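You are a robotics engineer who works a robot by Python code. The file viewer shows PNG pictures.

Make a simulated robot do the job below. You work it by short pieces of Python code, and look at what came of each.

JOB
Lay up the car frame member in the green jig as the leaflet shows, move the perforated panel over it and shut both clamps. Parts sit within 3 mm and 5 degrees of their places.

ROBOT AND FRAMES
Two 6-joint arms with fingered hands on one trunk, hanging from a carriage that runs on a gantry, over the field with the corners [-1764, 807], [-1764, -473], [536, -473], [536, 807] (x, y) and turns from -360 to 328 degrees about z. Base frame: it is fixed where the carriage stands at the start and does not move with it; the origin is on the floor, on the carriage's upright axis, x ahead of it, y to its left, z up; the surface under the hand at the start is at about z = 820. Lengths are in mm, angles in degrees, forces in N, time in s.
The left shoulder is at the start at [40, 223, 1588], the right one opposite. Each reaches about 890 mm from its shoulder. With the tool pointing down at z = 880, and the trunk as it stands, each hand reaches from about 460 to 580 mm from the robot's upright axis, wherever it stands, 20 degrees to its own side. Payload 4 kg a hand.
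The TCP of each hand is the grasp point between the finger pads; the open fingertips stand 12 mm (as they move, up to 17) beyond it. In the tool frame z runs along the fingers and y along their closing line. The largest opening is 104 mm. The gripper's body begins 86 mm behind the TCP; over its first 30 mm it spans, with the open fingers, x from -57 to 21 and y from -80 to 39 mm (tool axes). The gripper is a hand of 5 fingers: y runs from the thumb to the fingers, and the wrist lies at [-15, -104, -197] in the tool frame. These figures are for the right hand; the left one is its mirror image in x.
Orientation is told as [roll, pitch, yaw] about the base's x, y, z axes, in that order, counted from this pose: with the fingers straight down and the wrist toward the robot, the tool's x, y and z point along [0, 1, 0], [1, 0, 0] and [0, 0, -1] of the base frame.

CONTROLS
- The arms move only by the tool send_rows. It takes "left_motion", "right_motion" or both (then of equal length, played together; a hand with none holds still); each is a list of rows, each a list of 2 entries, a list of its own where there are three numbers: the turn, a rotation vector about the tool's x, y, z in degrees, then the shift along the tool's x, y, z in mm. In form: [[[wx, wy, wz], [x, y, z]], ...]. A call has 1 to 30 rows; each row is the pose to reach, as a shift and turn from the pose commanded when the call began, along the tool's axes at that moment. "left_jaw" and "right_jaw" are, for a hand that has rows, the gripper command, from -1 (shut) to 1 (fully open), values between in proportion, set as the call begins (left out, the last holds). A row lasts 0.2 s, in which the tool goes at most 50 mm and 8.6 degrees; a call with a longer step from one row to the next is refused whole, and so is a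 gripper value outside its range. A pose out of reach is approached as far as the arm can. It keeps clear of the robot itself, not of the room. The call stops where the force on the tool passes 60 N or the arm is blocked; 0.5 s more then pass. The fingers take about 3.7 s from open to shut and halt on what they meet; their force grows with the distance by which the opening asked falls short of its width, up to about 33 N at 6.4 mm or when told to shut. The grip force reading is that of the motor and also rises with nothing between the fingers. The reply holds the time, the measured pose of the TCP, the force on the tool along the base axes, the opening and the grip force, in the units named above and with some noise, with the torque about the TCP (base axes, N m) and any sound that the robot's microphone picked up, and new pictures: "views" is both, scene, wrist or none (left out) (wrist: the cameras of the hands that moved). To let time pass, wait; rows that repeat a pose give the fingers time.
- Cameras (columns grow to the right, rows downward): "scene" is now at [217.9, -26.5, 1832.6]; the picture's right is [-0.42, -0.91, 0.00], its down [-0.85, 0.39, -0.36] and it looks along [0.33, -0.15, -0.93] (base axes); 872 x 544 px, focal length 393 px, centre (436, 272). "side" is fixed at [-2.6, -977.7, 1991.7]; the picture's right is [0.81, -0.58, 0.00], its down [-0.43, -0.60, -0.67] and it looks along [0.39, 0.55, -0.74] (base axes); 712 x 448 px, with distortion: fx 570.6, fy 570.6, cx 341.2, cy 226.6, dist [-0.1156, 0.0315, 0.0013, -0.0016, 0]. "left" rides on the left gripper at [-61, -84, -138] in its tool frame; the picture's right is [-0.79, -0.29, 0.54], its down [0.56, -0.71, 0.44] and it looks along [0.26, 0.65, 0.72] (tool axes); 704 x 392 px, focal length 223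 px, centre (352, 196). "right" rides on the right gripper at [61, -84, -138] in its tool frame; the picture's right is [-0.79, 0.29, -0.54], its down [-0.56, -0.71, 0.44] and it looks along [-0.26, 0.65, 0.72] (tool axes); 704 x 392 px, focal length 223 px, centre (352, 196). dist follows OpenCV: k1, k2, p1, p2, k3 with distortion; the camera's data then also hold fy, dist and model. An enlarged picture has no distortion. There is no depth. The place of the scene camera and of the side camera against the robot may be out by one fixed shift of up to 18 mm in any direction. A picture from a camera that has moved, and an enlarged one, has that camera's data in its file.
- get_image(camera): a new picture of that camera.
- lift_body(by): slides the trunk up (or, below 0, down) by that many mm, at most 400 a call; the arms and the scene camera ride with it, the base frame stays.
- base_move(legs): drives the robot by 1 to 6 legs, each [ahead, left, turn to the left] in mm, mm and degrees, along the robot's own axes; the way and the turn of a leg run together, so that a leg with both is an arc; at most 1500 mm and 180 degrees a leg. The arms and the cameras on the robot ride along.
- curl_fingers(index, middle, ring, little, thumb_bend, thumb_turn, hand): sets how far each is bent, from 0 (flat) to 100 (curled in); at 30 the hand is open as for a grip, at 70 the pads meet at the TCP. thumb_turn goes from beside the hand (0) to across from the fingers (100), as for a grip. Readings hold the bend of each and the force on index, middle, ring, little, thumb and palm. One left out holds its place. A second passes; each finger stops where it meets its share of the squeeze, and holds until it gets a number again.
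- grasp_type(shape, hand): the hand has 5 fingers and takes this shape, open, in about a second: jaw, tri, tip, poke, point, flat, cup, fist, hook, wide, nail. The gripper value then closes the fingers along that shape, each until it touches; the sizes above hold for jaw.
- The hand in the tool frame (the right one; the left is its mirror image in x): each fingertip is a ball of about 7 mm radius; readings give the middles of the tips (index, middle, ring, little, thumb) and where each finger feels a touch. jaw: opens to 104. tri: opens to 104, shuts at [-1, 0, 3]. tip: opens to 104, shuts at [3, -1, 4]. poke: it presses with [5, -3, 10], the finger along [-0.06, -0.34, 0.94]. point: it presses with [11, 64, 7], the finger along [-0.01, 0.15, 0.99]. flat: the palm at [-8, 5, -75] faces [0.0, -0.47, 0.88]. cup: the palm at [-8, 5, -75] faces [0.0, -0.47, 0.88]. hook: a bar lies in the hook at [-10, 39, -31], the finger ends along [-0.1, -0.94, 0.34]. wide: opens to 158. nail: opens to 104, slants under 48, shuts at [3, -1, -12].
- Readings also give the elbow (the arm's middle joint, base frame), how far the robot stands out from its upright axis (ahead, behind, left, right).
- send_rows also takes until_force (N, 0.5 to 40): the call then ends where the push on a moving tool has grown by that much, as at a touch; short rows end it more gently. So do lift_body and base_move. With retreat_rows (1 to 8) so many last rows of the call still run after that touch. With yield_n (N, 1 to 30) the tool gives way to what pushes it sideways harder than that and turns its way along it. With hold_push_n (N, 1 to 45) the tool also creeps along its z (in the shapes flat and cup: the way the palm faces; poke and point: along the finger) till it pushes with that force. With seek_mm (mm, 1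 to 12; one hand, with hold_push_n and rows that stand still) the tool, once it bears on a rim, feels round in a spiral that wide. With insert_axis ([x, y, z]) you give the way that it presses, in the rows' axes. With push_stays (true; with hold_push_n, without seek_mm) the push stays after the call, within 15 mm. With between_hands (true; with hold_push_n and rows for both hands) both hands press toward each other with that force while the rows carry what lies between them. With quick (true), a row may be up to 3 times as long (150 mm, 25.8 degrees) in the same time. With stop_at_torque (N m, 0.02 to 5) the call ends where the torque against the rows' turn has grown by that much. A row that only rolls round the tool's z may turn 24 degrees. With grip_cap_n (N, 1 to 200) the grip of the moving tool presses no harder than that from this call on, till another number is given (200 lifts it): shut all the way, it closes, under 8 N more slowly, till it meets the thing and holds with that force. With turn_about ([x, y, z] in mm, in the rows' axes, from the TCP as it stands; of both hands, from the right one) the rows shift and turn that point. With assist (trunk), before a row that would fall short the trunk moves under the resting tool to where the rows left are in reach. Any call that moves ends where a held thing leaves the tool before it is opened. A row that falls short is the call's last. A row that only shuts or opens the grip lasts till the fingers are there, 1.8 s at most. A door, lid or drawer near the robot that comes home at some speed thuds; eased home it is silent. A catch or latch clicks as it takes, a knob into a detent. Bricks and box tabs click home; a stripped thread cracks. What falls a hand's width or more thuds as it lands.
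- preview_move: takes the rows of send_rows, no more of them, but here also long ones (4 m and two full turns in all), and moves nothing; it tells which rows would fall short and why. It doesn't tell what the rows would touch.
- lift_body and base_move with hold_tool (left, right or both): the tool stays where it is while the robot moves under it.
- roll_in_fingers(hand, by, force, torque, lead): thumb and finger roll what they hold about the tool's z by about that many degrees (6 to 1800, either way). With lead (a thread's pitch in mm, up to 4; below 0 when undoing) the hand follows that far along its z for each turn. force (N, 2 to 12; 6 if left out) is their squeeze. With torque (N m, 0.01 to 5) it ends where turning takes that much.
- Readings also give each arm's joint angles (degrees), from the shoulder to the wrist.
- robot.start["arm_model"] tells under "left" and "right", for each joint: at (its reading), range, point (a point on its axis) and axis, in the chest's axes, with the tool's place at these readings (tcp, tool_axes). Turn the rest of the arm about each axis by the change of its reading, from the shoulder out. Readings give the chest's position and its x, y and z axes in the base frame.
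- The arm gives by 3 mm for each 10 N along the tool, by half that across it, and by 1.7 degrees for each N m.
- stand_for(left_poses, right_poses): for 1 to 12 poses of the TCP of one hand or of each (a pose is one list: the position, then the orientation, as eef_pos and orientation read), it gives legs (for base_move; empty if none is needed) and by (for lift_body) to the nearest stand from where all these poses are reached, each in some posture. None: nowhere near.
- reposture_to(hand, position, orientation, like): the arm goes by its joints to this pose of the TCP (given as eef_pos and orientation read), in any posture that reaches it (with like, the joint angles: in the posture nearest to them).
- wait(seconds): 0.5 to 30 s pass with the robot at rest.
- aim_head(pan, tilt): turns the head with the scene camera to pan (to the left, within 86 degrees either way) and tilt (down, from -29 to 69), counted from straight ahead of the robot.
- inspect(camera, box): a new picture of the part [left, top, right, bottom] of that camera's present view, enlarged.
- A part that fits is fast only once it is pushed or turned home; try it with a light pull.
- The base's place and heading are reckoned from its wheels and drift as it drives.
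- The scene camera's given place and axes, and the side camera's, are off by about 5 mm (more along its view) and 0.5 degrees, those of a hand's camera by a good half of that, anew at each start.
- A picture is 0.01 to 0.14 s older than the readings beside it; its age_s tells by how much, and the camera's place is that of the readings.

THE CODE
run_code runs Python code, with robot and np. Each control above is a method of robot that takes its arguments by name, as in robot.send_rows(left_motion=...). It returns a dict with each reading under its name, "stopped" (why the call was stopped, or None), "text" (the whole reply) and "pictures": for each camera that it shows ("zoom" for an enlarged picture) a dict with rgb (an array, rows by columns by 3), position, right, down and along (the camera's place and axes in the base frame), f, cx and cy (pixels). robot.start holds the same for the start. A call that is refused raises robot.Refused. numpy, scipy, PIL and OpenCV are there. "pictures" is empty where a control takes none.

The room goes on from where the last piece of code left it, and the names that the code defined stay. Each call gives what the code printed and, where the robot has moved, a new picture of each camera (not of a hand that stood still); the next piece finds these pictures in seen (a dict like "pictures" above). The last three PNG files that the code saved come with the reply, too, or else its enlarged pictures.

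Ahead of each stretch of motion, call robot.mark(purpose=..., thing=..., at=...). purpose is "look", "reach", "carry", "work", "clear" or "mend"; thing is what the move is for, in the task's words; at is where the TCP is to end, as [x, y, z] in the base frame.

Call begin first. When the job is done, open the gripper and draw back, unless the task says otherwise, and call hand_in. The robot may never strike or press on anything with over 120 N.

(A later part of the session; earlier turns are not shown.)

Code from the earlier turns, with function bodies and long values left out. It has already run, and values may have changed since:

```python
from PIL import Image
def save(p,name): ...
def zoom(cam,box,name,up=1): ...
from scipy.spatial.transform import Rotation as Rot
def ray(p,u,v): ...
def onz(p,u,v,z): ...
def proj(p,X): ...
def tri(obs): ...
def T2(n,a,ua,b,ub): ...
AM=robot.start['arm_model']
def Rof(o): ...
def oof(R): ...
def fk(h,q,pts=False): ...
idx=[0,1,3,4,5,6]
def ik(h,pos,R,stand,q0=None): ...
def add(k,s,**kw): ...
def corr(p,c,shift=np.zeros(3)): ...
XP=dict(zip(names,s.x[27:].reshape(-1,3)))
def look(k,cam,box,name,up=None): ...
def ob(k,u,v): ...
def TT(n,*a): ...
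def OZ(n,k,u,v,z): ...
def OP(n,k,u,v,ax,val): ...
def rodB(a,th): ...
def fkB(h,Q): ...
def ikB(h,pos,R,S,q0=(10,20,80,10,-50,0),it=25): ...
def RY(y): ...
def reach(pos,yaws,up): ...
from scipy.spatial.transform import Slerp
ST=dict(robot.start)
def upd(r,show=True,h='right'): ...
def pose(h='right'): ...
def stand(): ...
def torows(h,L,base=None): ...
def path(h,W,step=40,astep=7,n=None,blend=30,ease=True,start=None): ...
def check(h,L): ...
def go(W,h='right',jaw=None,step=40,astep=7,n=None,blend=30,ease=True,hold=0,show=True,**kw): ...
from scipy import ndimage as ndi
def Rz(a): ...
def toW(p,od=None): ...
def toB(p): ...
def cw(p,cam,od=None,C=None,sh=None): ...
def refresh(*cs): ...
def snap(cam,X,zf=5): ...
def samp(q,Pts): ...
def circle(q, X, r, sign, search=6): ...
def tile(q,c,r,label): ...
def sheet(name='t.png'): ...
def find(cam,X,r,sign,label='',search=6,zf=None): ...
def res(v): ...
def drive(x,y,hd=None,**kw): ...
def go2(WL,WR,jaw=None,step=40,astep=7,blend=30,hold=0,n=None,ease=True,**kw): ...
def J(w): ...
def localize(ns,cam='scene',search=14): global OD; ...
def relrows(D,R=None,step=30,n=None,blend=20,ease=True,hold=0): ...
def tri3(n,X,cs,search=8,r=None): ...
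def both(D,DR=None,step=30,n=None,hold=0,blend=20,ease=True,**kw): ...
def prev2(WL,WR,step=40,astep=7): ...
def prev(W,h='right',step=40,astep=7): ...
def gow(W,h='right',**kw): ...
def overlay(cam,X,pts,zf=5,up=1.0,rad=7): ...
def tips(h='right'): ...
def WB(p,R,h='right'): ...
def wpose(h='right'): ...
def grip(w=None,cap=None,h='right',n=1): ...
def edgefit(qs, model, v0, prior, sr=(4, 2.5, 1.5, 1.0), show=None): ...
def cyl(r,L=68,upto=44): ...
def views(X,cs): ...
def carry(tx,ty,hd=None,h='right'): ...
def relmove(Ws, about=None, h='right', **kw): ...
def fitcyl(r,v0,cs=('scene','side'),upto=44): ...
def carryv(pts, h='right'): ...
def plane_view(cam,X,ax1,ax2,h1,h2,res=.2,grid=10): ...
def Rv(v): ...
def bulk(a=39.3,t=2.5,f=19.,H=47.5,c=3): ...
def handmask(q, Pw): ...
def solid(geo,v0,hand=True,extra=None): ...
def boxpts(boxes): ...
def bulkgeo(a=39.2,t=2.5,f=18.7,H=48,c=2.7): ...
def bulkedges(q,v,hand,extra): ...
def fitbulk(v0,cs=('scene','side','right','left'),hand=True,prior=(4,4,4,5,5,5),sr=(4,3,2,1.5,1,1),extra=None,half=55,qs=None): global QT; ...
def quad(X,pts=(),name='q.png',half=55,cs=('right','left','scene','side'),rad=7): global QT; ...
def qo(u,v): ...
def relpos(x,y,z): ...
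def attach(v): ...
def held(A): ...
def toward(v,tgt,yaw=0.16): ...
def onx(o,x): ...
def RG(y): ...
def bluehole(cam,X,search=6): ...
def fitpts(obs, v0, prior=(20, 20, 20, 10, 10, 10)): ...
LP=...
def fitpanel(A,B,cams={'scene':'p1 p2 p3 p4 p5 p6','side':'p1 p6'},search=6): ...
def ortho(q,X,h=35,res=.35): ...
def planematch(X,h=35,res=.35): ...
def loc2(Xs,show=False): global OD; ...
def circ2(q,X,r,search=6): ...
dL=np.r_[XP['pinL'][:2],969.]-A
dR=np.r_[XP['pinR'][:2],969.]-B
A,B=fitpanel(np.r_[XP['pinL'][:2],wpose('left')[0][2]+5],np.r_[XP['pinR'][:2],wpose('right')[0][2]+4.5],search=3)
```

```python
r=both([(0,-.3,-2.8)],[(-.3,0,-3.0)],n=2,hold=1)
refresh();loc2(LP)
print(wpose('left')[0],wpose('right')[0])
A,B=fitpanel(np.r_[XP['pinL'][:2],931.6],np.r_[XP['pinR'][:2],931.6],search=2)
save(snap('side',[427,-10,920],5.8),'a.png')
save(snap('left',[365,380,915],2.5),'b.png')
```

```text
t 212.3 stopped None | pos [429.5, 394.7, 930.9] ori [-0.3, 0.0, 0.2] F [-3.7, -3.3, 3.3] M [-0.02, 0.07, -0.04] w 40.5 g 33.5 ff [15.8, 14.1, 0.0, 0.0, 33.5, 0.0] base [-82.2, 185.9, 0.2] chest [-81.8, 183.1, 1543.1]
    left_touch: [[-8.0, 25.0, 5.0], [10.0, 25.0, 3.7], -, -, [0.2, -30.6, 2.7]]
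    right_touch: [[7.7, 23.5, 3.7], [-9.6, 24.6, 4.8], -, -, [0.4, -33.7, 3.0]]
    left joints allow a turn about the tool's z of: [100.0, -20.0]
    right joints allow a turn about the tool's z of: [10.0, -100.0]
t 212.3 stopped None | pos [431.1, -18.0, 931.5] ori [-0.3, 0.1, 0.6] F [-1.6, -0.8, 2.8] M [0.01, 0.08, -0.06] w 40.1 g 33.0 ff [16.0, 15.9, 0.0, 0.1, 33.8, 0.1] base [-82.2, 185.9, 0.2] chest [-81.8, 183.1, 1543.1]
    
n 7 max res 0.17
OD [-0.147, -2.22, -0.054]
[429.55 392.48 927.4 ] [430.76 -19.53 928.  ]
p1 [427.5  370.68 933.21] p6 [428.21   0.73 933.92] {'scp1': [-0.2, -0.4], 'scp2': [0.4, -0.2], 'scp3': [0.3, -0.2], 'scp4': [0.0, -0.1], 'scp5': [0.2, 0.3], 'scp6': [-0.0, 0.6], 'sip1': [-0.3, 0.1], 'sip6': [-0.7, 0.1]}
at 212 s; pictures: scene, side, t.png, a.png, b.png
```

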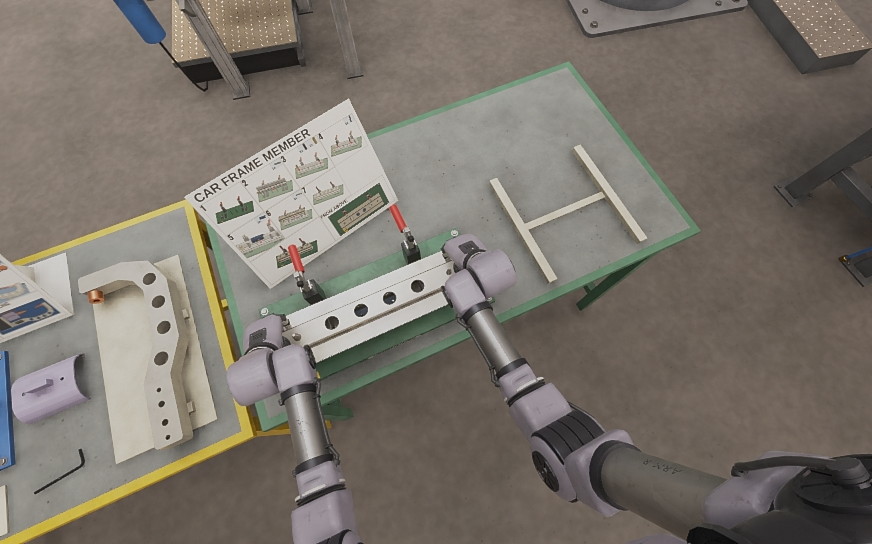

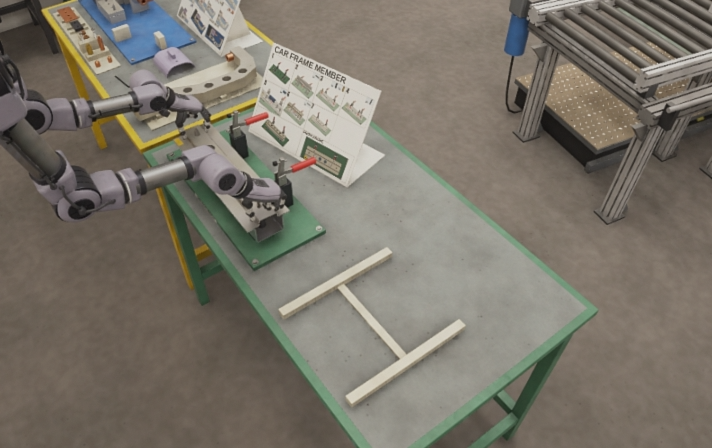

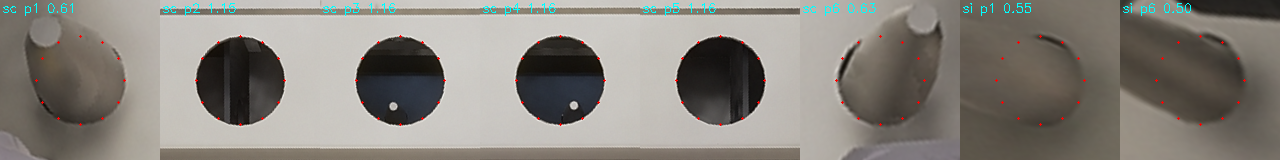

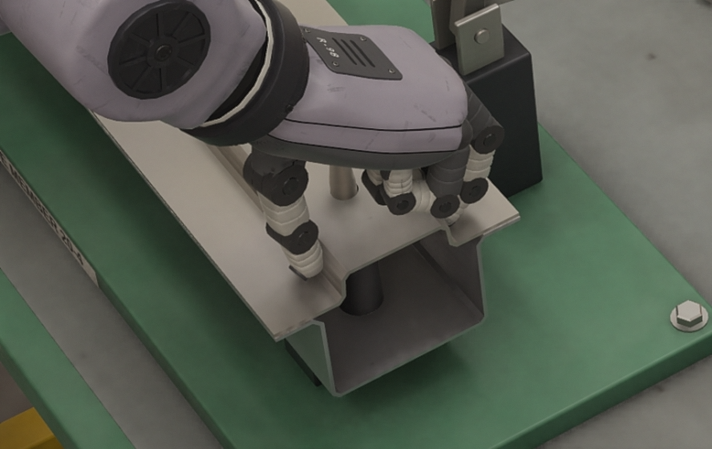

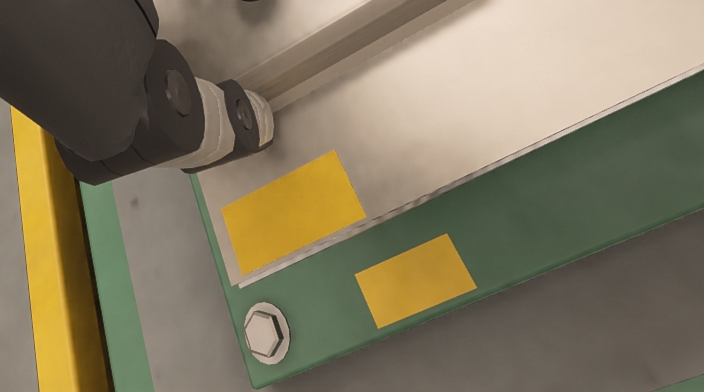

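```python
print(AM['right']['range'],AM['left']['range'],idx)
PVR=np.array([528.,57.5,941.5]);PVL=np.array([527.5,317.5,941.5])
Rx=lambda a:Rot.from_euler('x',a,degrees=True).as_matrix()
Ry_=lambda a:Rot.from_euler('y',a,degrees=True).as_matrix()
def hdir(t): return np.array([np.cos(np.radians(t)),0,np.sin(np.radians(t))])
res=[]
S=np.array([[bx,186,0,cz] for bx in (-82,-40,0,40,80,120,160) for cz in (1543,1600,1660)],float)
for yaw in (90,-90):
  for gam in (-45,-30,-15,0,15,30,45,60):
    for be in (0,15,30,45):
        R0=Ry_(be)@Rx(gam)@RY(yaw) if 0 else Rx(gam)@Ry_(be)@RY(yaw)
        # walk from the regular posture
        Q=np.tile(np.array(ST['right_joint angles'])[idx],(len(S),1));sl=Slerp([0,1],Rot.from_matrix([RY(0),R0]));p0=PVR+88*hdir(2)
        for t in np.linspace(0,1,7): Q,m=ikB('right',(1-t)*np.array([430,-19,1000])+t*p0,sl(t).as_matrix(),S,q0=Q,it=14)
        ms=[]
        for t in np.linspace(0,100,9):
            Q,m=ikB('right',PVR+88*hdir(2+t),Ry_(-t)@R0,S,q0=Q,it=20);ms.append(m)
        m=np.min(ms,0);k=m.argmax();res.append((yaw,gam,be,m))
        print(yaw,gam,be,S[k],m[k].round(0),np.array(ms)[:,k].round(0))
```

```text
[[-66.0, 170.0], [-23.0, 147.0], [0.0, 0.0], [2.0, 144.0], [-164.0, 164.0], [-115.0, 115.0], [-172.0, 172.0]] [[-66.0, 170.0], [-23.0, 147.0], [0.0, 0.0], [2.0, 144.0], [-164.0, 164.0], [-115.0, 115.0], [-172.0, 172.0]] [0, 1, 3, 4, 5, 6]
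90 -45 0 [  40.  186.    0. 1543.] -52.0 [-37.   3.   0. -27. -34.   1.   8. -15. -52.]
90 -45 15 [  80.  186.    0. 1600.] -711.0 [-498. -452. -395. -406. -468. -544. -628. -711. -635.]
90 -45 30 [   0.  186.    0. 1543.] -338.0 [-333. -260.  -21.  -71. -128. -190. -237. -282. -338.]
90 -45 45 [ 160.  186.    0. 1600.] -20.0 [ -5.   0. -20. -19.   0.   3.   6.   8.   7.]
90 -30 0 [ 160.  186.    0. 1543.] -54.0 [-54. -42. -10.   2.   5.   1. -18. -14. -35.]
90 -30 15 [ 160.  186.    0. 1600.] -69.0 [-42. -35. -35. -63. -37. -19. -43. -69. -34.]
90 -30 30 [   0.  186.    0. 1543.] -139.0 [-128.  -82.  -27.    4.    2.   -8.  -13.    2. -139.]
90 -30 45 [ 160.  186.    0. 1543.] -320.0 [-319. -320. -142.  -52.  -84. -107. -115. -106.  -85.]
90 -15 0 [  80.  186.    0. 1543.] -151.0 [-145.  -17.  -32.  -53.  -71.  -88. -103. -116. -151.]
90 -15 15 [ -40.  186.    0. 1660.] -701.0 [-256. -322. -414. -563. -629. -651. -701. -475. -173.]
90 -15 30 [ 120.  186.    0. 1660.] -205.0 [-205. -165. -116.  -65.   -7.   16.   15.   14.   13.]
90 -15 45 [ 160.  186.    0. 1600.] -395.0 [-354. -395. -351. -317. -145. -219. -254.  -75.  -72.]
90 0 0 [  40.  186.    0. 1543.] -275.0 [-107. -125. -143. -160. -177. -182. -202. -235. -275.]
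90 0 15 [ 160.  186.    0. 1543.] -496.0 [-314. -392. -496. -445. -389. -343. -314. -280. -265.]
90 0 30 [ 160.  186.    0. 1600.] -249.0 [-249. -221. -186. -145. -102.  -62.  -21.    2.    5.]
90 0 45 [ 160.  186.    0. 1543.] -653.0 [-653. -524. -558. -339. -354. -289. -185. -165. -118.]
90 15 0 [   0.  186.    0. 1543.] -400.0 [-203. -223. -242. -256. -267. -288. -318. -356. -400.]
90 15 15 [ 160.  186.    0. 1543.] -732.0 [-153. -732. -716. -665. -617. -568. -528. -422. -166.]
90 15 30 [ 120.  186.    0. 1543.] -485.0 [-249. -274. -304. -340. -381. -423. -459. -475. -485.]
90 15 45 [  40.  186.    0. 1543.] -404.0 [-245. -256. -267. -274. -281. -299. -326. -362. -404.]
90 30 0 [  40.  186.    0. 1543.] -542.0 [-314. -323. -336. -355. -381. -414. -452. -495. -542.]
90 30 15 [ 160.  186.    0. 1600.] -537.0 [-259. -288. -322. -361. -403. -448. -492. -529. -537.]
90 30 30 [  80.  186.    0. 1543.] -382.0 [-154. -175. -190. -199. -219. -250. -289. -334. -382.]
90 30 45 [ 160.  186.    0. 1543.] -181.0 [-122. -139. -154. -154. -161. -173. -181. -174. -174.]
90 45 0 [ 160.  186.    0. 1600.] -353.0 [-353. -350. -343. -306. -231. -163. -106.  -54.  -10.]
90 45 15 [ 160.  186.    0. 1543.] -147.0 [-147. -140. -133. -126. -118. -110. -101.  -90.  -78.]
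90 45 30 [ 160.  186.    0. 1543.] -183.0 [  11.   -2.  -32.  -56.  -78.  -96. -107. -140. -183.]
90 45 45 [ 160.  186.    0. 1543.] -229.0 [-225. -229. -218. -193. -160. -125.  -87.  -46.  -79.]
90 60 0 [ 160.  186.    0. 1543.] -233.0 [-233. -173. -148. -120. -109.  -85.  -88.  -93. -118.]
90 60 15 [ 160.  186.    0. 1600.] -164.0 [ -25.  -35.  -64.  -37.  -64.  -91. -118. -136. -164.]
90 60 30 [ 160.  186.    0. 1543.] -160.0 [-160. -150. -137. -121. -100.  -77.  -52.  -28.  -18.]
90 60 45 [ 160.  186.    0. 1543.] -197.0 [-197. -187. -170. -148. -122.  -94.  -63.  -36. -114.]
-90 -45 0 [ 160.  186.    0. 1543.] -179.0 [-179. -143. -106.  -70.  -11.    5.    6.   11.   16.]
-90 -45 15 [ 160.  186.    0. 1543.] -30.0 [ 23.  24.  26.  26.  33.  18.  11.   7. -30.]
-90 -45 30 [ -82.  186.    0. 1543.] -610.0 [-531. -464. -504. -496. -486. -494. -519. -559. -610.]
-90 -45 45 [ 160.  186.    0. 1600.] -290.0 [-290. -248. -204. -159. -116.  -72.  -16.    7.    8.]
-90 -30 0 [ 160.  186.    0. 1543.] -70.0 [-70. -65. -58. -50. -43. -33. -22.  -1.   5.]
-90 -30 15 [  80.  186.    0. 1543.] -211.0 [  -5.  -40.  -64.  -88. -111. -130. -142. -171. -211.]
-90 -30 30 [ 160.  186.    0. 1543.] -587.0 [-544. -532. -508. -502. -502. -503. -526. -587. -583.]
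-90 -30 45 [ 120.  186.    0. 1543.] -217.0 [-217. -210. -194. -170. -142. -110.  -77.  -43.  -15.]
-90 -15 0 [ 120.  186.    0. 1543.] -289.0 [-123. -142. -160. -166. -179. -205. -237. -269. -289.]
-90 -15 15 [ 160.  186.    0. 1543.] -253.0 [-160. -170. -187. -210. -234. -253. -247. -221. -180.]
-90 -15 30 [ 120.  186.    0. 1600.] -565.0 [-320. -351. -386. -426. -471. -525. -565. -351. -302.]
-90 -15 45 [ 160.  186.    0. 1543.] -233.0 [-159. -173. -177. -190. -209. -228. -233. -202. -181.]
-90 0 0 [ -82.  186.    0. 1543.] -449.0 [-280. -300. -318. -334. -340. -350. -358. -449. -277.]
-90 0 15 [ 160.  186.    0. 1543.] -413.0 [-307. -343. -377. -406. -413. -274. -144. -121. -138.]
-90 0 30 [ 120.  186.    0. 1543.] -752.0 [-220. -752. -741. -708. -693. -459. -224. -225. -235.]
-90 0 45 [  40.  186.    0. 1543.] -342.0 [-153. -173. -191. -208. -219. -233. -261. -298. -342.]
-90 15 0 [ 160.  186.    0. 1543.] -687.0 [-687. -648. -603. -551. -493. -426. -350. -258. -136.]
-90 15 15 [ 120.  186.    0. 1543.] -308.0 [-308. -259. -208. -156. -104.  -59.  -11.    2.    3.]
-90 15 30 [ 160.  186.    0. 1543.] -758.0 [-758. -706. -650. -589. -525. -460. -395. -341. -261.]
-90 15 45 [  40.  186.    0. 1543.] -221.0 [ -33.  -61.  -86. -109. -130. -150. -162. -184. -221.]
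-90 30 0 [ 160.  186.    0. 1543.] -207.0 [-207. -181.  -52.  -76.  -88.  -86.  -73.  -55.  -33.]
-90 30 15 [ 120.  186.    0. 1543.] -158.0 [-158. -123.  -81.  -28.   11.   11.   13.   10.    9.]
-90 30 30 [ 160.  186.    0. 1543.] -445.0 [-445. -436. -420. -399. -362. -293. -183. -150.  -92.]
-90 30 45 [   0.  186.    0. 1543.] -507.0 [   9.    7. -115. -327. -388. -424. -459. -484. -507.]
-90 45 0 [   0.  186.    0. 1543.] -53.0 [-25.   7.   5.   4.   7.   9.   2. -34. -53.]
-90 45 15 [ 160.  186.    0. 1543.] 7.0 [ 7. 20. 21. 20. 20. 20. 21. 24. 20.]
-90 45 30 [  40.  186.    0. 1543.] -634.0 [-242. -268. -274. -306. -353. -413. -482. -557. -634.]
-90 45 45 [  80.  186.    0. 1543.] -335.0 [  21.   21.   22.   24.    6.  -95. -195. -271. -335.]
-90 60 0 [ 120.  186.    0. 1543.] -37.0 [ 18.  19.  19.  17.  18.   6.   2.  -3. -37.]
-90 60 15 [  80.  186.    0. 1543.] 1.0 [16. 15. 14. 14. 15. 13. 21.  6.  1.]
-90 60 30 [   0.  186.    0. 1543.] -455.0 [ -85.  -96.  -77.  -89. -124. -175. -246. -341. -455.]
-90 60 45 [ 120.  186.    0. 1543.] -88.0 [-32.  14.  33.  35.  36.  30.  14. -12. -88.]
at 212 s; pictures: none, as the robot has not moved
```

```python
import time as _t
def solve0(h,p,R,S):
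    best=None
    for q0 in ((10,20,80,10,-50,0),(10,30,90,70,-70,-30),(10,20,90,-60,-70,40),(20,10,70,40,-60,60),(20,30,70,-40,-60,-60)):
        Q,m=ikB(h,p,R,S,q0=q0,it=30)
        if best is None: best=[Q,m]
        else: k=m>best[1];best[0][k]=Q[k];best[1][k]=m[k]
    return best
def traj(h,PV_,yaw,gam,b0,b1,S,n=5,r=88):
    ms=[];Qs=[]
    for i,t in enumerate(np.linspace(0,1,n)):
        R=Ry_(b0+(b1-b0)*t)@Rx(gam)@RY(yaw);p=PV_+r*hdir(2+100*t)
        Q,m=solve0(h,p,R,S) if i==0 else ikB(h,p,R,S,q0=Q,it=22)
        ms.append(np.minimum(m,Q[:,1]+14));Qs.append(Q.copy())
    return np.min(ms,0),np.array(Qs)
t0=_t.time()
S=np.array([[bx,186,0,cz] for bx in (-82,-30,20,70,120,170,220) for cz in (1480,1543,1600)],float)
out=[]
for yaw in (90,78,-90,-78):
  for gam in (-20,0,20):
    for b0 in (20,0,-20,-40):
      for db in (0,-30,-60):
        m,Qs=traj('right',PVR,yaw,gam,b0,b0+db,S);k=m.argmax()
        if m[k]>-3: print(yaw,gam,b0,b0+db,S[k],m[k].round(0),Qs[0,k].round(0),Qs[-1,k].round(0))
print(_t.time()-t0)
```

```text
-90 -20 20 -10 [ -30.  186.    0. 1543.] 3.0 [ 28. -10.  25. -98. -19.  93.] [  -5.   -8.   71. -152.  -22.  145.]
-90 -20 0 0 [ 120.  186.    0. 1600.] 5.0 [   3.   -6.   41. -159.  -33.  156.] [ -25.   -9.   83. -155.  -19.  146.]
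-90 -20 -20 -20 [  20.  186.    0. 1480.] -2.0 [  11.   -6.   43. -164.  -42.  162.] [ -16.   -9.   88. -164.  -24.  156.]
-90 0 20 -10 [ -82.  186.    0. 1480.] -1.0 [ 33. -12.  33. -49. -20.  62.] [   0.   -6.   77. -136.   -7.  150.]
-78 0 20 20 [ -30.  186.    0. 1543.] -2.0 [ 27. -10.  40.  -6. -15.  17.] [  2. -16.  91.  -5. -41.   6.]
-78 0 20 -10 [  70.  186.    0. 1600.] 1.0 [ 10. -11.  53.  -3. -12.  11.] [ -17.    2.   84.  153.  -16. -137.]
-78 0 0 0 [ 220.  186.    0. 1600.] 3.0 [ -16.    2.   72.  154.  -17. -138.] [-41.  -4. 109. 106.  -9. -95.]
-78 0 -20 -20 [  70.  186.    0. 1480.] 1.0 [  -1.    2.   68.  163.  -26. -147.] [ -25.    0.  110.  133.  -10. -118.]
-78 20 20 20 [  20.  186.    0. 1600.] 4.0 [ 23.  -5.  40.  51. -12. -19.] [ -6. -10.  89.  16. -30.  11.]
-78 20 20 -10 [  70.  186.    0. 1600.] 8.0 [ 10.  -6.  56.  36. -15.  -5.] [ -14.    5.   78.  150.  -26. -113.]
-78 20 0 0 [ 220.  186.    0. 1600.] 10.0 [ -12.    4.   65.  150.  -27. -114.] [ -37.    6.   99.  142.  -18. -103.]
-78 20 0 -30 [ -82.  186.    0. 1480.] 5.0 [ 29.  -0.  44.  98. -13. -64.] [   6.    5.   66.  159.  -36. -123.]
-78 20 -20 -20 [  70.  186.    0. 1480.] 7.0 [   3.    5.   60.  157.  -36. -122.] [ -22.    7.  102.  148.  -19. -109.]
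13.884616374969482
at 212 s; pictures: none, as the robot has not moved
```

```python
R0=np.array([[0,1,0],[1,0,0],[0,0,-1.]])
import types
G=globals();used=set()
def names(co):
    s=set(co.co_names)
    for c in co.co_consts:
        if isinstance(c,types.CodeType): s|=names(c)
    return s
for k,v in list(G.items()):
    if isinstance(v,types.FunctionType) and v.__globals__ is G:
        used|={n for n in names(v.__code__) if n in G and not callable(G[n]) and not isinstance(G[n],types.ModuleType)}
print(used)
print(wpose('right'),check('right',[pose('right')]),ST['right_joint angles'])
```

```text
{'PV', 'CAM', 'OBS', 'FULL', 'QT', 'TO', 'G', 'TILES', 'AM', 'robot', 'C0', 'BP', 'Z', 'XP', 'OD', 'ST', 'cz', 'BC', 'x', 'BT', 'idx', 'SZ', 'PH', 'R0', 'SH', 'T', 'FE'}
(array([430.76, -19.53, 928.  ]), array([[-0.01,  1.  , -0.  ],
       [ 1.  ,  0.01, -0.01],
       [-0.01, -0.  , -1.  ]])) [[  6.14  -8.17  74.14 -10.21 -43.58   2.73  14.83]] [6.0, -8.5, 0.0, 74.3, -10.6, -43.5, 2.9]
at 212 s; pictures: none, as the robot has not moved
```

```python
for k,v in list(G.items()):
    if isinstance(v,types.FunctionType) and v.__globals__ is G and names(v.__code__)&{'Z','cz'}: print('uses Z/cz:',k)
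t0=_t.time()
S=np.array([[bx,186,0,c] for bx in (-82,-30,20,70,120,170,220) for c in (1480,1543,1600)],float)
for yaw in (90,78,-90,-78):
  for gam in (-20,0,20,40):
    for b0 in (20,0,-20,-40):
      for db in (0,-30,-60,-100):
        m,Qs=traj('right',PVR,yaw,gam,b0,b0+db,S);k=m.argmax()
        if m[k]>0: print(yaw,gam,b0,b0+db,S[k],m[k].round(0),Qs[0,k].round(0),Qs[-1,k].round(0))
print(_t.time()-t0)
```

```text
.0 [ 25.  -4.  43.  34. -87. -89.] [-19.  -9. 113.  29. -88. -96.]
90 0 20 -40 [ 220.  186.    0. 1600.] 5.0 [ 25.  -4.  43.  34. -87. -89.] [ -33.   -8.  117.   42.  -57. -125.]
90 0 20 -80 [ 120.  186.    0. 1480.] 5.0 [ 38.  -4.  45.  35. -99. -80.] [ -31.   -1.  121.   77.  -39. -164.]
90 0 0 0 [  70.  186.    0. 1543.] 8.0 [ 40.  -4.  32.  36. -74. -98.] [  12.   -6.   93.   32. -102.  -81.]
90 0 0 -30 [ 120.  186.    0. 1600.] 7.0 [  33.   -4.   33.   37.  -70. -102.] [ -13.   -7.  106.   34.  -70. -109.]
90 0 0 -60 [ 120.  186.    0. 1600.] 8.0 [  33.   -4.   33.   37.  -70. -102.] [ -23.   -3.  104.   61.  -43. -148.]
90 0 -20 -20 [  70.  186.    0. 1600.] 8.0 [  27.   -3.   43.   41.  -57. -115.] [  0.  -6.  95.  32. -79. -99.]
90 0 -20 -50 [  70.  186.    0. 1600.] 8.0 [  27.   -3.   43.   41.  -57. -115.] [ -13.   -5.  100.   46.  -51. -129.]
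90 0 -20 -80 [ -30.  186.    0. 1480.] 9.0 [  43.   -4.   39.   37.  -66. -105.] [  -6.   -2.  102.   68.  -40. -155.]
90 0 -40 -40 [  20.  186.    0. 1600.] 9.0 [  31.   -2.   33.   60.  -42. -143.] [  -1.   -5.   92.   39.  -60. -116.]
90 0 -40 -70 [ -30.  186.    0. 1543.] 10.0 [  35.   -3.   37.   52.  -46. -132.] [  -3.   -2.   93.   63.  -41. -149.]
90 20 20 20 [ 220.  186.    0. 1543.] 11.0 [ 19.   4.  59.  61. -96. -85.] [  -6.    8.  104.   68. -103.  -65.]
90 20 20 -10 [ 220.  186.    0. 1543.] 18.0 [ 19.   4.  59.  61. -96. -85.] [-19.   9. 118.  65. -86. -89.]
90 20 20 -40 [ 220.  186.    0. 1543.] 18.0 [ 19.   4.  59.  61. -96. -85.] [ -31.   12.  121.   72.  -64. -122.]
90 20 20 -80 [ 120.  186.    0. 1480.] 4.0 [ 40.   3.  35.  59. -95. -87.] [ -23.   15.  113.   97.  -52. -168.]
90 20 0 0 [ 220.  186.    0. 1543.] 19.0 [  7.   5.  77.  62. -88. -95.] [-14.   9. 114.  66. -92. -80.]
90 20 0 -30 [ 220.  186.    0. 1543.] 19.0 [  7.   5.  77.  62. -88. -95.] [ -27.   11.  121.   68.  -71. -110.]
90 20 0 -60 [ 220.  186.    0. 1543.] 19.0 [  7.   5.  77.  62. -88. -95.] [ -35.   14.  117.   88.  -54. -153.]
90 20 -20 -20 [ 220.  186.    0. 1543.] 20.0 [  -2.    6.   87.   65.  -77. -111.] [-23.  10. 120.  66. -78. -99.]
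90 20 -20 -50 [ 220.  186.    0. 1543.] 20.0 [  -2.    6.   87.   65.  -77. -111.] [ -33.   13.  120.   79.  -58. -137.]
90 20 -20 -80 [  20.  186.    0. 1480.] 8.0 [  37.    4.   44.   64.  -77. -117.] [  -7.   11.  100.   92.  -56. -164.]
90 20 -40 -40 [ 220.  186.    0. 1543.] 21.0 [  -9.    7.   90.   74.  -66. -133.] [ -31.   12.  121.   72.  -64. -122.]
90 20 -40 -70 [ 120.  186.    0. 1480.] 20.0 [   5.    6.   87.   69.  -71. -123.] [ -23.   14.  118.   86.  -54. -150.]
90 40 20 20 [ 220.  186.    0. 1480.] 18.0 [ 14.  11.  65.  87. -97. -81.] [-10.  21. 107.  98. -90. -63.]
90 40 20 -10 [ 220.  186.    0. 1480.] 18.0 [ 14.  11.  65.  87. -97. -81.] [-18.  24. 115.  99. -79. -92.]
90 40 20 -40 [ 220.  186.    0. 1480.] 18.0 [ 14.  11.  65.  87. -97. -81.] [ -25.   26.  118.  103.  -70. -126.]
90 40 0 0 [ 220.  186.    0. 1543.] 24.0 [  16.   10.   52.   86.  -91. -112.] [-12.  18. 100.  95. -86. -92.]
90 40 0 -30 [ 220.  186.    0. 1543.] 24.0 [  16.   10.   52.   86.  -91. -112.] [ -19.   20.  105.   99.  -78. -124.]
90 40 0 -60 [ 170.  186.    0. 1480.] 22.0 [  18.   11.   62.   87.  -93. -100.] [ -19.   24.  111.  105.  -71. -148.]
90 40 -20 -20 [ 220.  186.    0. 1480.] 27.0 [   2.   14.   82.   92.  -86. -115.] [ -20.   25.  117.  100.  -76. -103.]
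90 40 -20 -50 [ 220.  186.    0. 1480.] 27.0 [   2.   14.   82.   92.  -86. -115.] [ -26.   27.  117.  105.  -68. -139.]
90 40 -20 -80 [ 120.  186.    0. 1480.] 0.0 [  23.   11.   54.   88.  -89. -122.] [ -12.   20.  101.  108.  -73. -172.]
90 40 -40 -40 [ 170.  186.    0. 1480.] 27.0 [   7.   13.   75.   94.  -84. -138.] [ -16.   23.  112.  101.  -74. -123.]
90 40 -40 -70 [  70.  186.    0. 1480.] 15.0 [  34.   10.   35.   89.  -87. -151.] [  -3.   18.   95.  103.  -76. -157.]
78 0 20 20 [ 220.  186.    0. 1600.] 7.0 [ 19.  -4.  55.  33. -84. -76.] [  -5.   -7.  100.   30. -104.  -67.]
78 0 20 -10 [ 170.  186.    0. 1600.] 6.0 [ 35.  -4.  27.  35. -75. -82.] [-14.  -8. 109.  30. -80. -86.]
78 0 20 -40 [ 170.  186.    0. 1600.] 7.0 [ 35.  -4.  27.  35. -75. -82.] [ -27.   -6.  112.   47.  -51. -116.]
78 0 20 -80 [ 120.  186.    0. 1480.] 2.0 [ 32.  -4.  57.  33. -97. -67.] [ -30.    4.  116.   97.  -34. -170.]
78 0 0 0 [  20.  186.    0. 1480.] 7.0 [ 40.  -4.  44.  34. -77. -81.] [  18.   -7.   96.   30. -102.  -67.]
78 0 0 -30 [ 120.  186.    0. 1600.] 7.0 [ 25.  -4.  47.  36. -67. -89.] [ -16.   -7.  107.   37.  -62. -101.]
78 0 0 -60 [ 120.  186.    0. 1600.] 9.0 [ 25.  -4.  47.  36. -67. -89.] [ -23.   -1.  102.   77.  -37. -149.]
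78 0 -20 -20 [  70.  186.    0. 1600.] 8.0 [  23.   -3.   49.   43.  -52. -105.] [ -3.  -6.  97.  33. -71. -91.]
78 0 -20 -50 [  70.  186.    0. 1600.] 9.0 [  23.   -3.   49.   43.  -52. -105.] [ -14.   -4.   99.   56.  -44. -126.]
78 0 -20 -80 [ -30.  186.    0. 1480.] 9.0 [ 36.  -4.  49.  37. -62. -94.] [  -6.    1.   99.   86.  -36. -159.]
78 0 -40 -40 [  20.  186.    0. 1600.] 9.0 [  28.   -1.   35.   71.  -38. -141.] [  -3.   -5.   92.   44.  -52. -110.]
78 0 -40 -70 [ -30.  186.    0. 1543.] 11.0 [  31.   -2.   42.   59.  -41. -127.] [  -4.   -0.   90.   79.  -37. -152.]
78 20 20 20 [ 220.  186.    0. 1600.] 18.0 [ 22.   4.  42.  60. -82. -87.] [ -7.   6.  97.  62. -93. -64.]
78 20 20 -10 [ 170.  186.    0. 1480.] 18.0 [ 19.   4.  71.  60. -96. -64.] [-14.  11. 124.  65. -83. -69.]
78 20 20 -40 [ 220.  186.    0. 1543.] 18.0 [ 13.   4.  67.  60. -90. -72.] [ -33.   13.  120.   79.  -56. -118.]
78 20 20 -80 [ 120.  186.    0. 1480.] 3.0 [ 31.   4.  52.  59. -92. -70.] [ -22.   16.  108.  111.  -51. -169.]
78 20 0 0 [ 170.  186.    0. 1480.] 19.0 [  9.   5.  86.  61. -86. -76.] [-10.  10. 121.  65. -90. -60.]
78 20 0 -30 [ 220.  186.    0. 1543.] 19.0 [  3.   5.  82.  62. -81. -85.] [ -30.   12.  121.   72.  -62. -104.]
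78 20 0 -60 [ 170.  186.    0. 1480.] 19.0 [  9.   5.  86.  61. -86. -76.] [ -31.   17.  123.   91.  -49. -136.]
78 20 -20 -20 [ 220.  186.    0. 1543.] 20.0 [  -5.    6.   89.   69.  -69. -103.] [-27.  11. 121.  67. -70. -91.]
78 20 -20 -50 [ 220.  186.    0. 1543.] 20.0 [  -5.    6.   89.   69.  -69. -103.] [ -34.   14.  117.   89.  -52. -135.]
78 20 -20 -80 [  20.  186.    0. 1480.] 8.0 [  31.    4.   53.   66.  -72. -105.] [  -6.   13.   96.  105.  -55. -164.]
78 20 -40 -40 [ 220.  186.    0. 1543.] 22.0 [ -10.    8.   89.   82.  -60. -129.] [ -33.   13.  120.   79.  -56. -118.]
78 20 -40 -70 [ 120.  186.    0. 1480.] 21.0 [   3.    7.   88.   75.  -64. -117.] [ -23.   16.  114.   99.  -50. -150.]
78 40 20 20 [ 220.  186.    0. 1480.] 26.0 [  9.  12.  73.  87. -89. -69.] [-14.  22. 111.  95. -82. -53.]
78 40 20 -10 [ 220.  186.    0. 1480.] 26.0 [  9.  12.  73.  87. -89. -69.] [-21.  25. 117.  99. -70. -84.]
78 40 20 -40 [ 220.  186.    0. 1480.] 26.0 [  9.  12.  73.  87. -89. -69.] [ -27.   27.  116.  109.  -64. -122.]
78 40 20 -80 [ 170.  186.    0. 1480.] 1.0 [ 20.  11.  58.  85. -90. -73.] [ -19.   23.  101.  120.  -72. -171.]
78 40 0 0 [ 220.  186.    0. 1480.] 27.0 [  4.  13.  81.  91. -84. -86.] [-19.  24. 116.  97. -74. -73.]
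78 40 0 -30 [ 220.  186.    0. 1480.] 27.0 [  4.  13.  81.  91. -84. -86.] [ -25.   27.  117.  106.  -65. -109.]
78 40 0 -60 [ 170.  186.    0. 1480.] 26.0 [ 13.  12.  68.  89. -85. -89.] [ -20.   24.  107.  113.  -68. -145.]
78 40 -20 -20 [ 170.  186.    0. 1480.] 27.0 [   8.   13.   73.   94.  -81. -109.] [-15.  23. 111. 100. -72. -93.]
78 40 -20 -50 [ 220.  186.    0. 1480.] 29.0 [  -1.   15.   84.   96.  -79. -107.] [ -28.   27.  115.  113.  -64. -136.]
78 40 -20 -80 [  70.  186.    0. 1480.] 5.0 [  39.   10.   26.   90.  -84. -127.] [  -2.   18.   88.  114.  -77. -167.]
78 40 -40 -40 [ 170.  186.    0. 1480.] 28.0 [   5.   14.   74.  100.  -79. -131.] [ -18.   24.  111.  106.  -68. -118.]
78 40 -40 -70 [ 120.  186.    0. 1480.] 17.0 [  16.   12.   60.   98.  -81. -134.] [ -11.   21.   99.  114.  -72. -155.]
23.584004402160645
at 212 s; pictures: none, as the robot has not moved
```

```python
PVS={'right':PVR,'left':PVL};YW={'right':90,'left':-90}
def cpose(h,t,b0=10,b1=-72,r=90,th0=2.,gam=0):
    R=Ry_(b0+(b1-b0)*t/100)@RY(YW[h]);return PVS[h]+r*hdir(th0+t)+1.0*R[:,2],R
for bx in (110,140,170,200):
    sh=np.array([stand()[0]-bx,0,0]);a={}
    for h in('left','right'):
        p,R=wpose(h);g=cpose(h,0)
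        W=[(p+[0,0,55],R),((p+g[0]+sh)/2*[1,1,0]+[0,0,1020],RY(YW[h]/2)),(g[0]+sh+[0,0,88],g[1])]+[(cpose(h,t)[0]+sh,cpose(h,t)[1]) for t in np.linspace(0,106,12)]
        L=[WB(*w,h) for w in W];a[h+'_motion']=torows(h,L)
        if h=='right': print(check(h,L)[[2,3,6,9,12,14]].round(0))
    print(bx,robot.preview_move(**a)['text'].split('left fingertips')[0][:600])
print(ST['stands out'])
ims=[plane_view('side',PV_+[50,0,10],np.array([1.,0,0]),np.array([0,0,-1.]),80,60,res=.25) for PV_ in (PVL,PVR)]
Image.fromarray(np.hstack(ims)).save('a.png')
ims=[plane_view('scene',PV_+[50,0,3.5],np.array([1.,0,0]),np.array([0,-1.,0]),80,40,res=.25) for PV_ in (PVL,PVR)]
Image.fromarray(np.hstack(ims)).save('b.png')
```

```text
[[  31.   -4.   65.   34. -101.  -79.   14.]
 [  39.   -4.   34.   35.  -83.  -92.   14.]
 [  13.   -6.   83.   32.  -84.  -94.   17.]
 [  -5.   -7.  106.   33.  -70. -108.   16.]
 [ -21.   -6.  114.   51.  -49. -136.   17.]
 [ -27.    0.  109.   84.  -37. -171.    1.]]
110 every row is in reach

[[  24.   -5.   75.   34. -105.  -77.   10.]
 [  29.   -4.   52.   34.  -89.  -87.   19.]
 [   8.   -6.   90.   31.  -86.  -93.   17.]
 [ -10.   -8.  110.   33.  -70. -109.   15.]
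 [ -26.   -6.  117.   53.  -48. -138.   17.]
 [ -32.    1.  112.   87.  -37. -172.  -13.]]
140 every row is in reach

[[  19.   -5.   84.   34. -107.  -75.    8.]
 [  21.   -4.   63.   33.  -93.  -85.   19.]
 [   3.   -7.   96.   30.  -87.  -93.   16.]
 [ -15.   -9.  115.   33.  -71. -110.   14.]
 [ -31.   -6.  120.   55.  -47. -141.   17.]
 [ -36.    2.  114.   91.  -36. -172.  -32.]]
170 left hand would fall short: row 15 (row 15: joint 6 at its end (1 is at the shoulder); short by 4.0 mm and 2.0 degrees; another posture of the arm reaches the last pose; with assist the robot looks for a place from which the rows are in reach)
right hand would fall short: row 15 (row 15: joint 6 at its end (1 is at the shoulder); short by 5.0 mm and 3.0 degrees; another posture of the arm reaches the last pose; with assist the robot looks for a place from which the rows are in reach)

[[  14.   -6.   91.   34. -109.  -75.    6.]
 [  15.   -5.   72.   33.  -95.  -84.   18.]
 [  -2.   -7.  102.   30.  -88.  -94.   16.]
 [ -20.  -10.  119.   34.  -70. -112.   13.]
 [ -36.   -6.  122.   57.  -46. -144.   17.]
 [ -41.    3.  115.   96.  -36. -172.  -54.]]
200 left hand would fall short: row 15 (row 15: joint 6 at its end (1 is at the shoulder); short by 7.0 mm and 4.0 degrees; another posture of the arm reaches the last pose; with assist the robot looks for a place from which the rows are in reach)
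right hand would fall short: row 15 (row 15: joint 6 at its end (1 is at the shoulder); short by 8.0 mm and 4.0 degrees; another posture of the arm reaches the last pose; with assist the robot looks for a place from which the rows are in reach)

[575.0, 94.0, 285.0, 286.0]
at 212 s; pictures: scene, side, a.png, b.png
```

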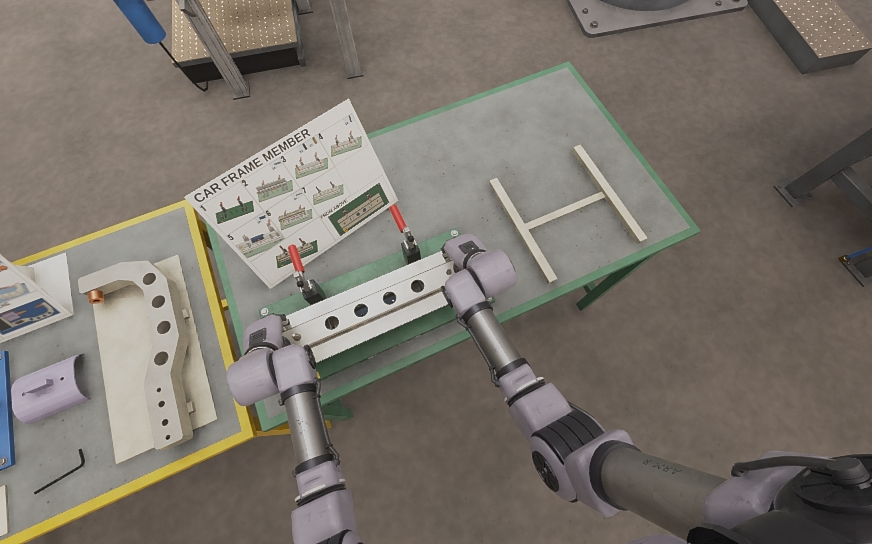

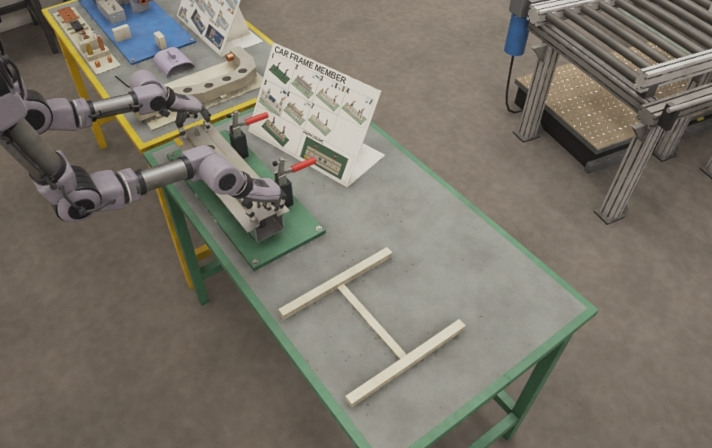

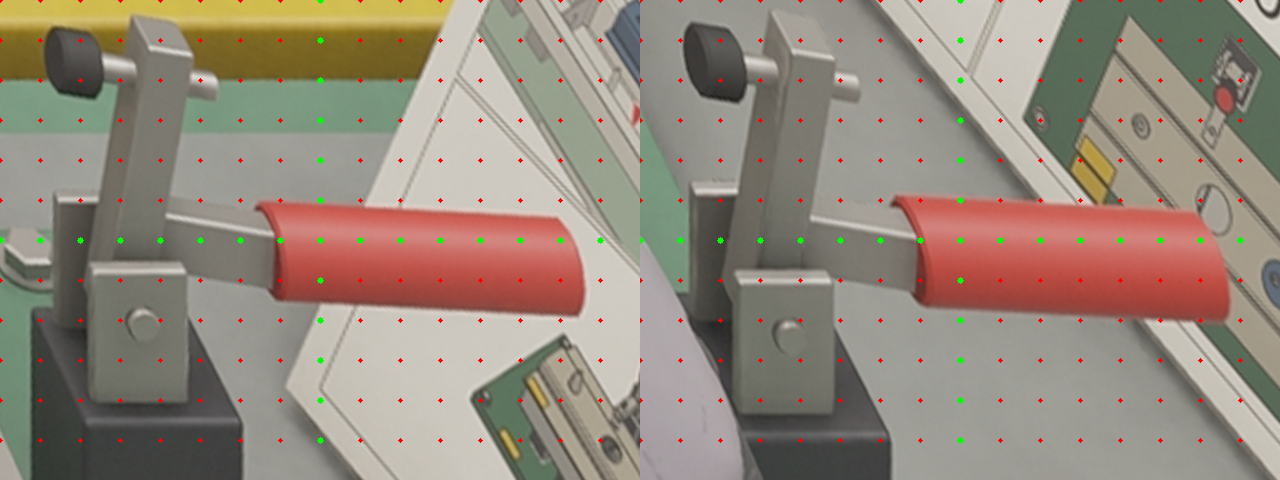

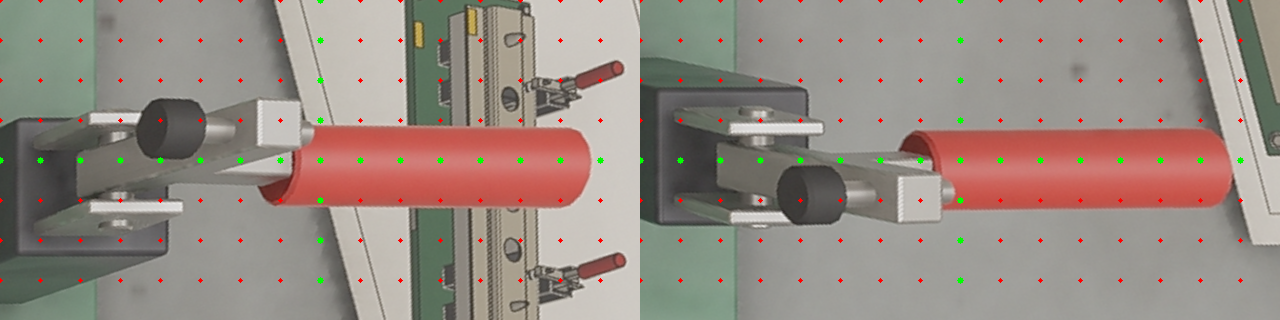

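```python
localize('boltFR boltFL pinL pinR pinM1 pinM2',search=5)
A,B=fitpanel(np.r_[XP['pinL'][:2],931.6],np.r_[XP['pinR'][:2],931.6],search=2)
def handle_axis(X,d):
    # two planes through the cameras and the red handle's middle line near X (direction d)
    Ns=[]
    for c in ('scene','side'):
        q=views(X,[c])[0];v=X-q['position'];n=np.cross(d,v);n/=np.linalg.norm(n);P=[]
        for s in(-15,10):
            g=np.arange(-18,18,.1);I=samp(q,(X+s*d+g[:,None]*n)[None]+np.linspace(-2,2,5)[:,None,None]*d).mean(0)
            red=(I[:,0]-I[:,1])>30;lab,k=ndi.label(red);i=np.argmax(np.bincount(lab)[1:])+1;gg=g[lab==i];P.append(X+s*d+gg.mean()*n)
        N=np.cross(P[0]-q['position'],P[1]-q['position']);N/=np.linalg.norm(N);Ns.append((N,N@q['position'],np.ptp(gg)))
    Y=np.linalg.solve([Ns[0][0],Ns[1][0],d],[Ns[0][1],Ns[1][1],d@X]);e=np.cross(Ns[0][0],Ns[1][0]);e/=np.linalg.norm(e)*np.sign(e@d)
    print(Y,e.round(3).tolist(),[round(n[2],1) for n in Ns]);return Y,e
HG={h:handle_axis(PVS[h]+[89,0,5],np.array([1.,0,0])) for h in PVS}
quad(PVL+[0,0,25],[],'a.png',half=45,cs=('left','left','scene','side'));QTL=QT
quad(PVR+[0,0,25],[],'b.png',half=45,cs=('right','right','scene','side'));QTR=QT
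```

```text
OD [-0.56 -0.29  0.03] {'boltFR': [0.0, 0.0], 'boltFL': [0.1, 0.2], 'pinM1': [-0.1, -0.1], 'pinM2': [-0.0, -0.1]}
p1 [427.53 372.77 931.6 ] p6 [428.75   2.79 931.72] {'scp1': [-0.4, -0.2], 'scp2': [-0.2, 0.0], 'scp3': [0.3, -0.1], 'scp4': [-0.1, 0.0], 'scp5': [0.2, 0.0], 'scp6': [0.1, 0.1], 'sip1': [0.3, 0.0], 'sip6': [-0.4, 0.0]}
[617.    57.76 946.42] [0.999, 0.001, -0.055] [np.float64(20.1), np.float64(20.1)]
[616.5  317.82 946.11] [0.998, 0.008, -0.062] [np.float64(20.2), np.float64(19.7)]
at 212 s; pictures: t.png, a.png, b.png
```

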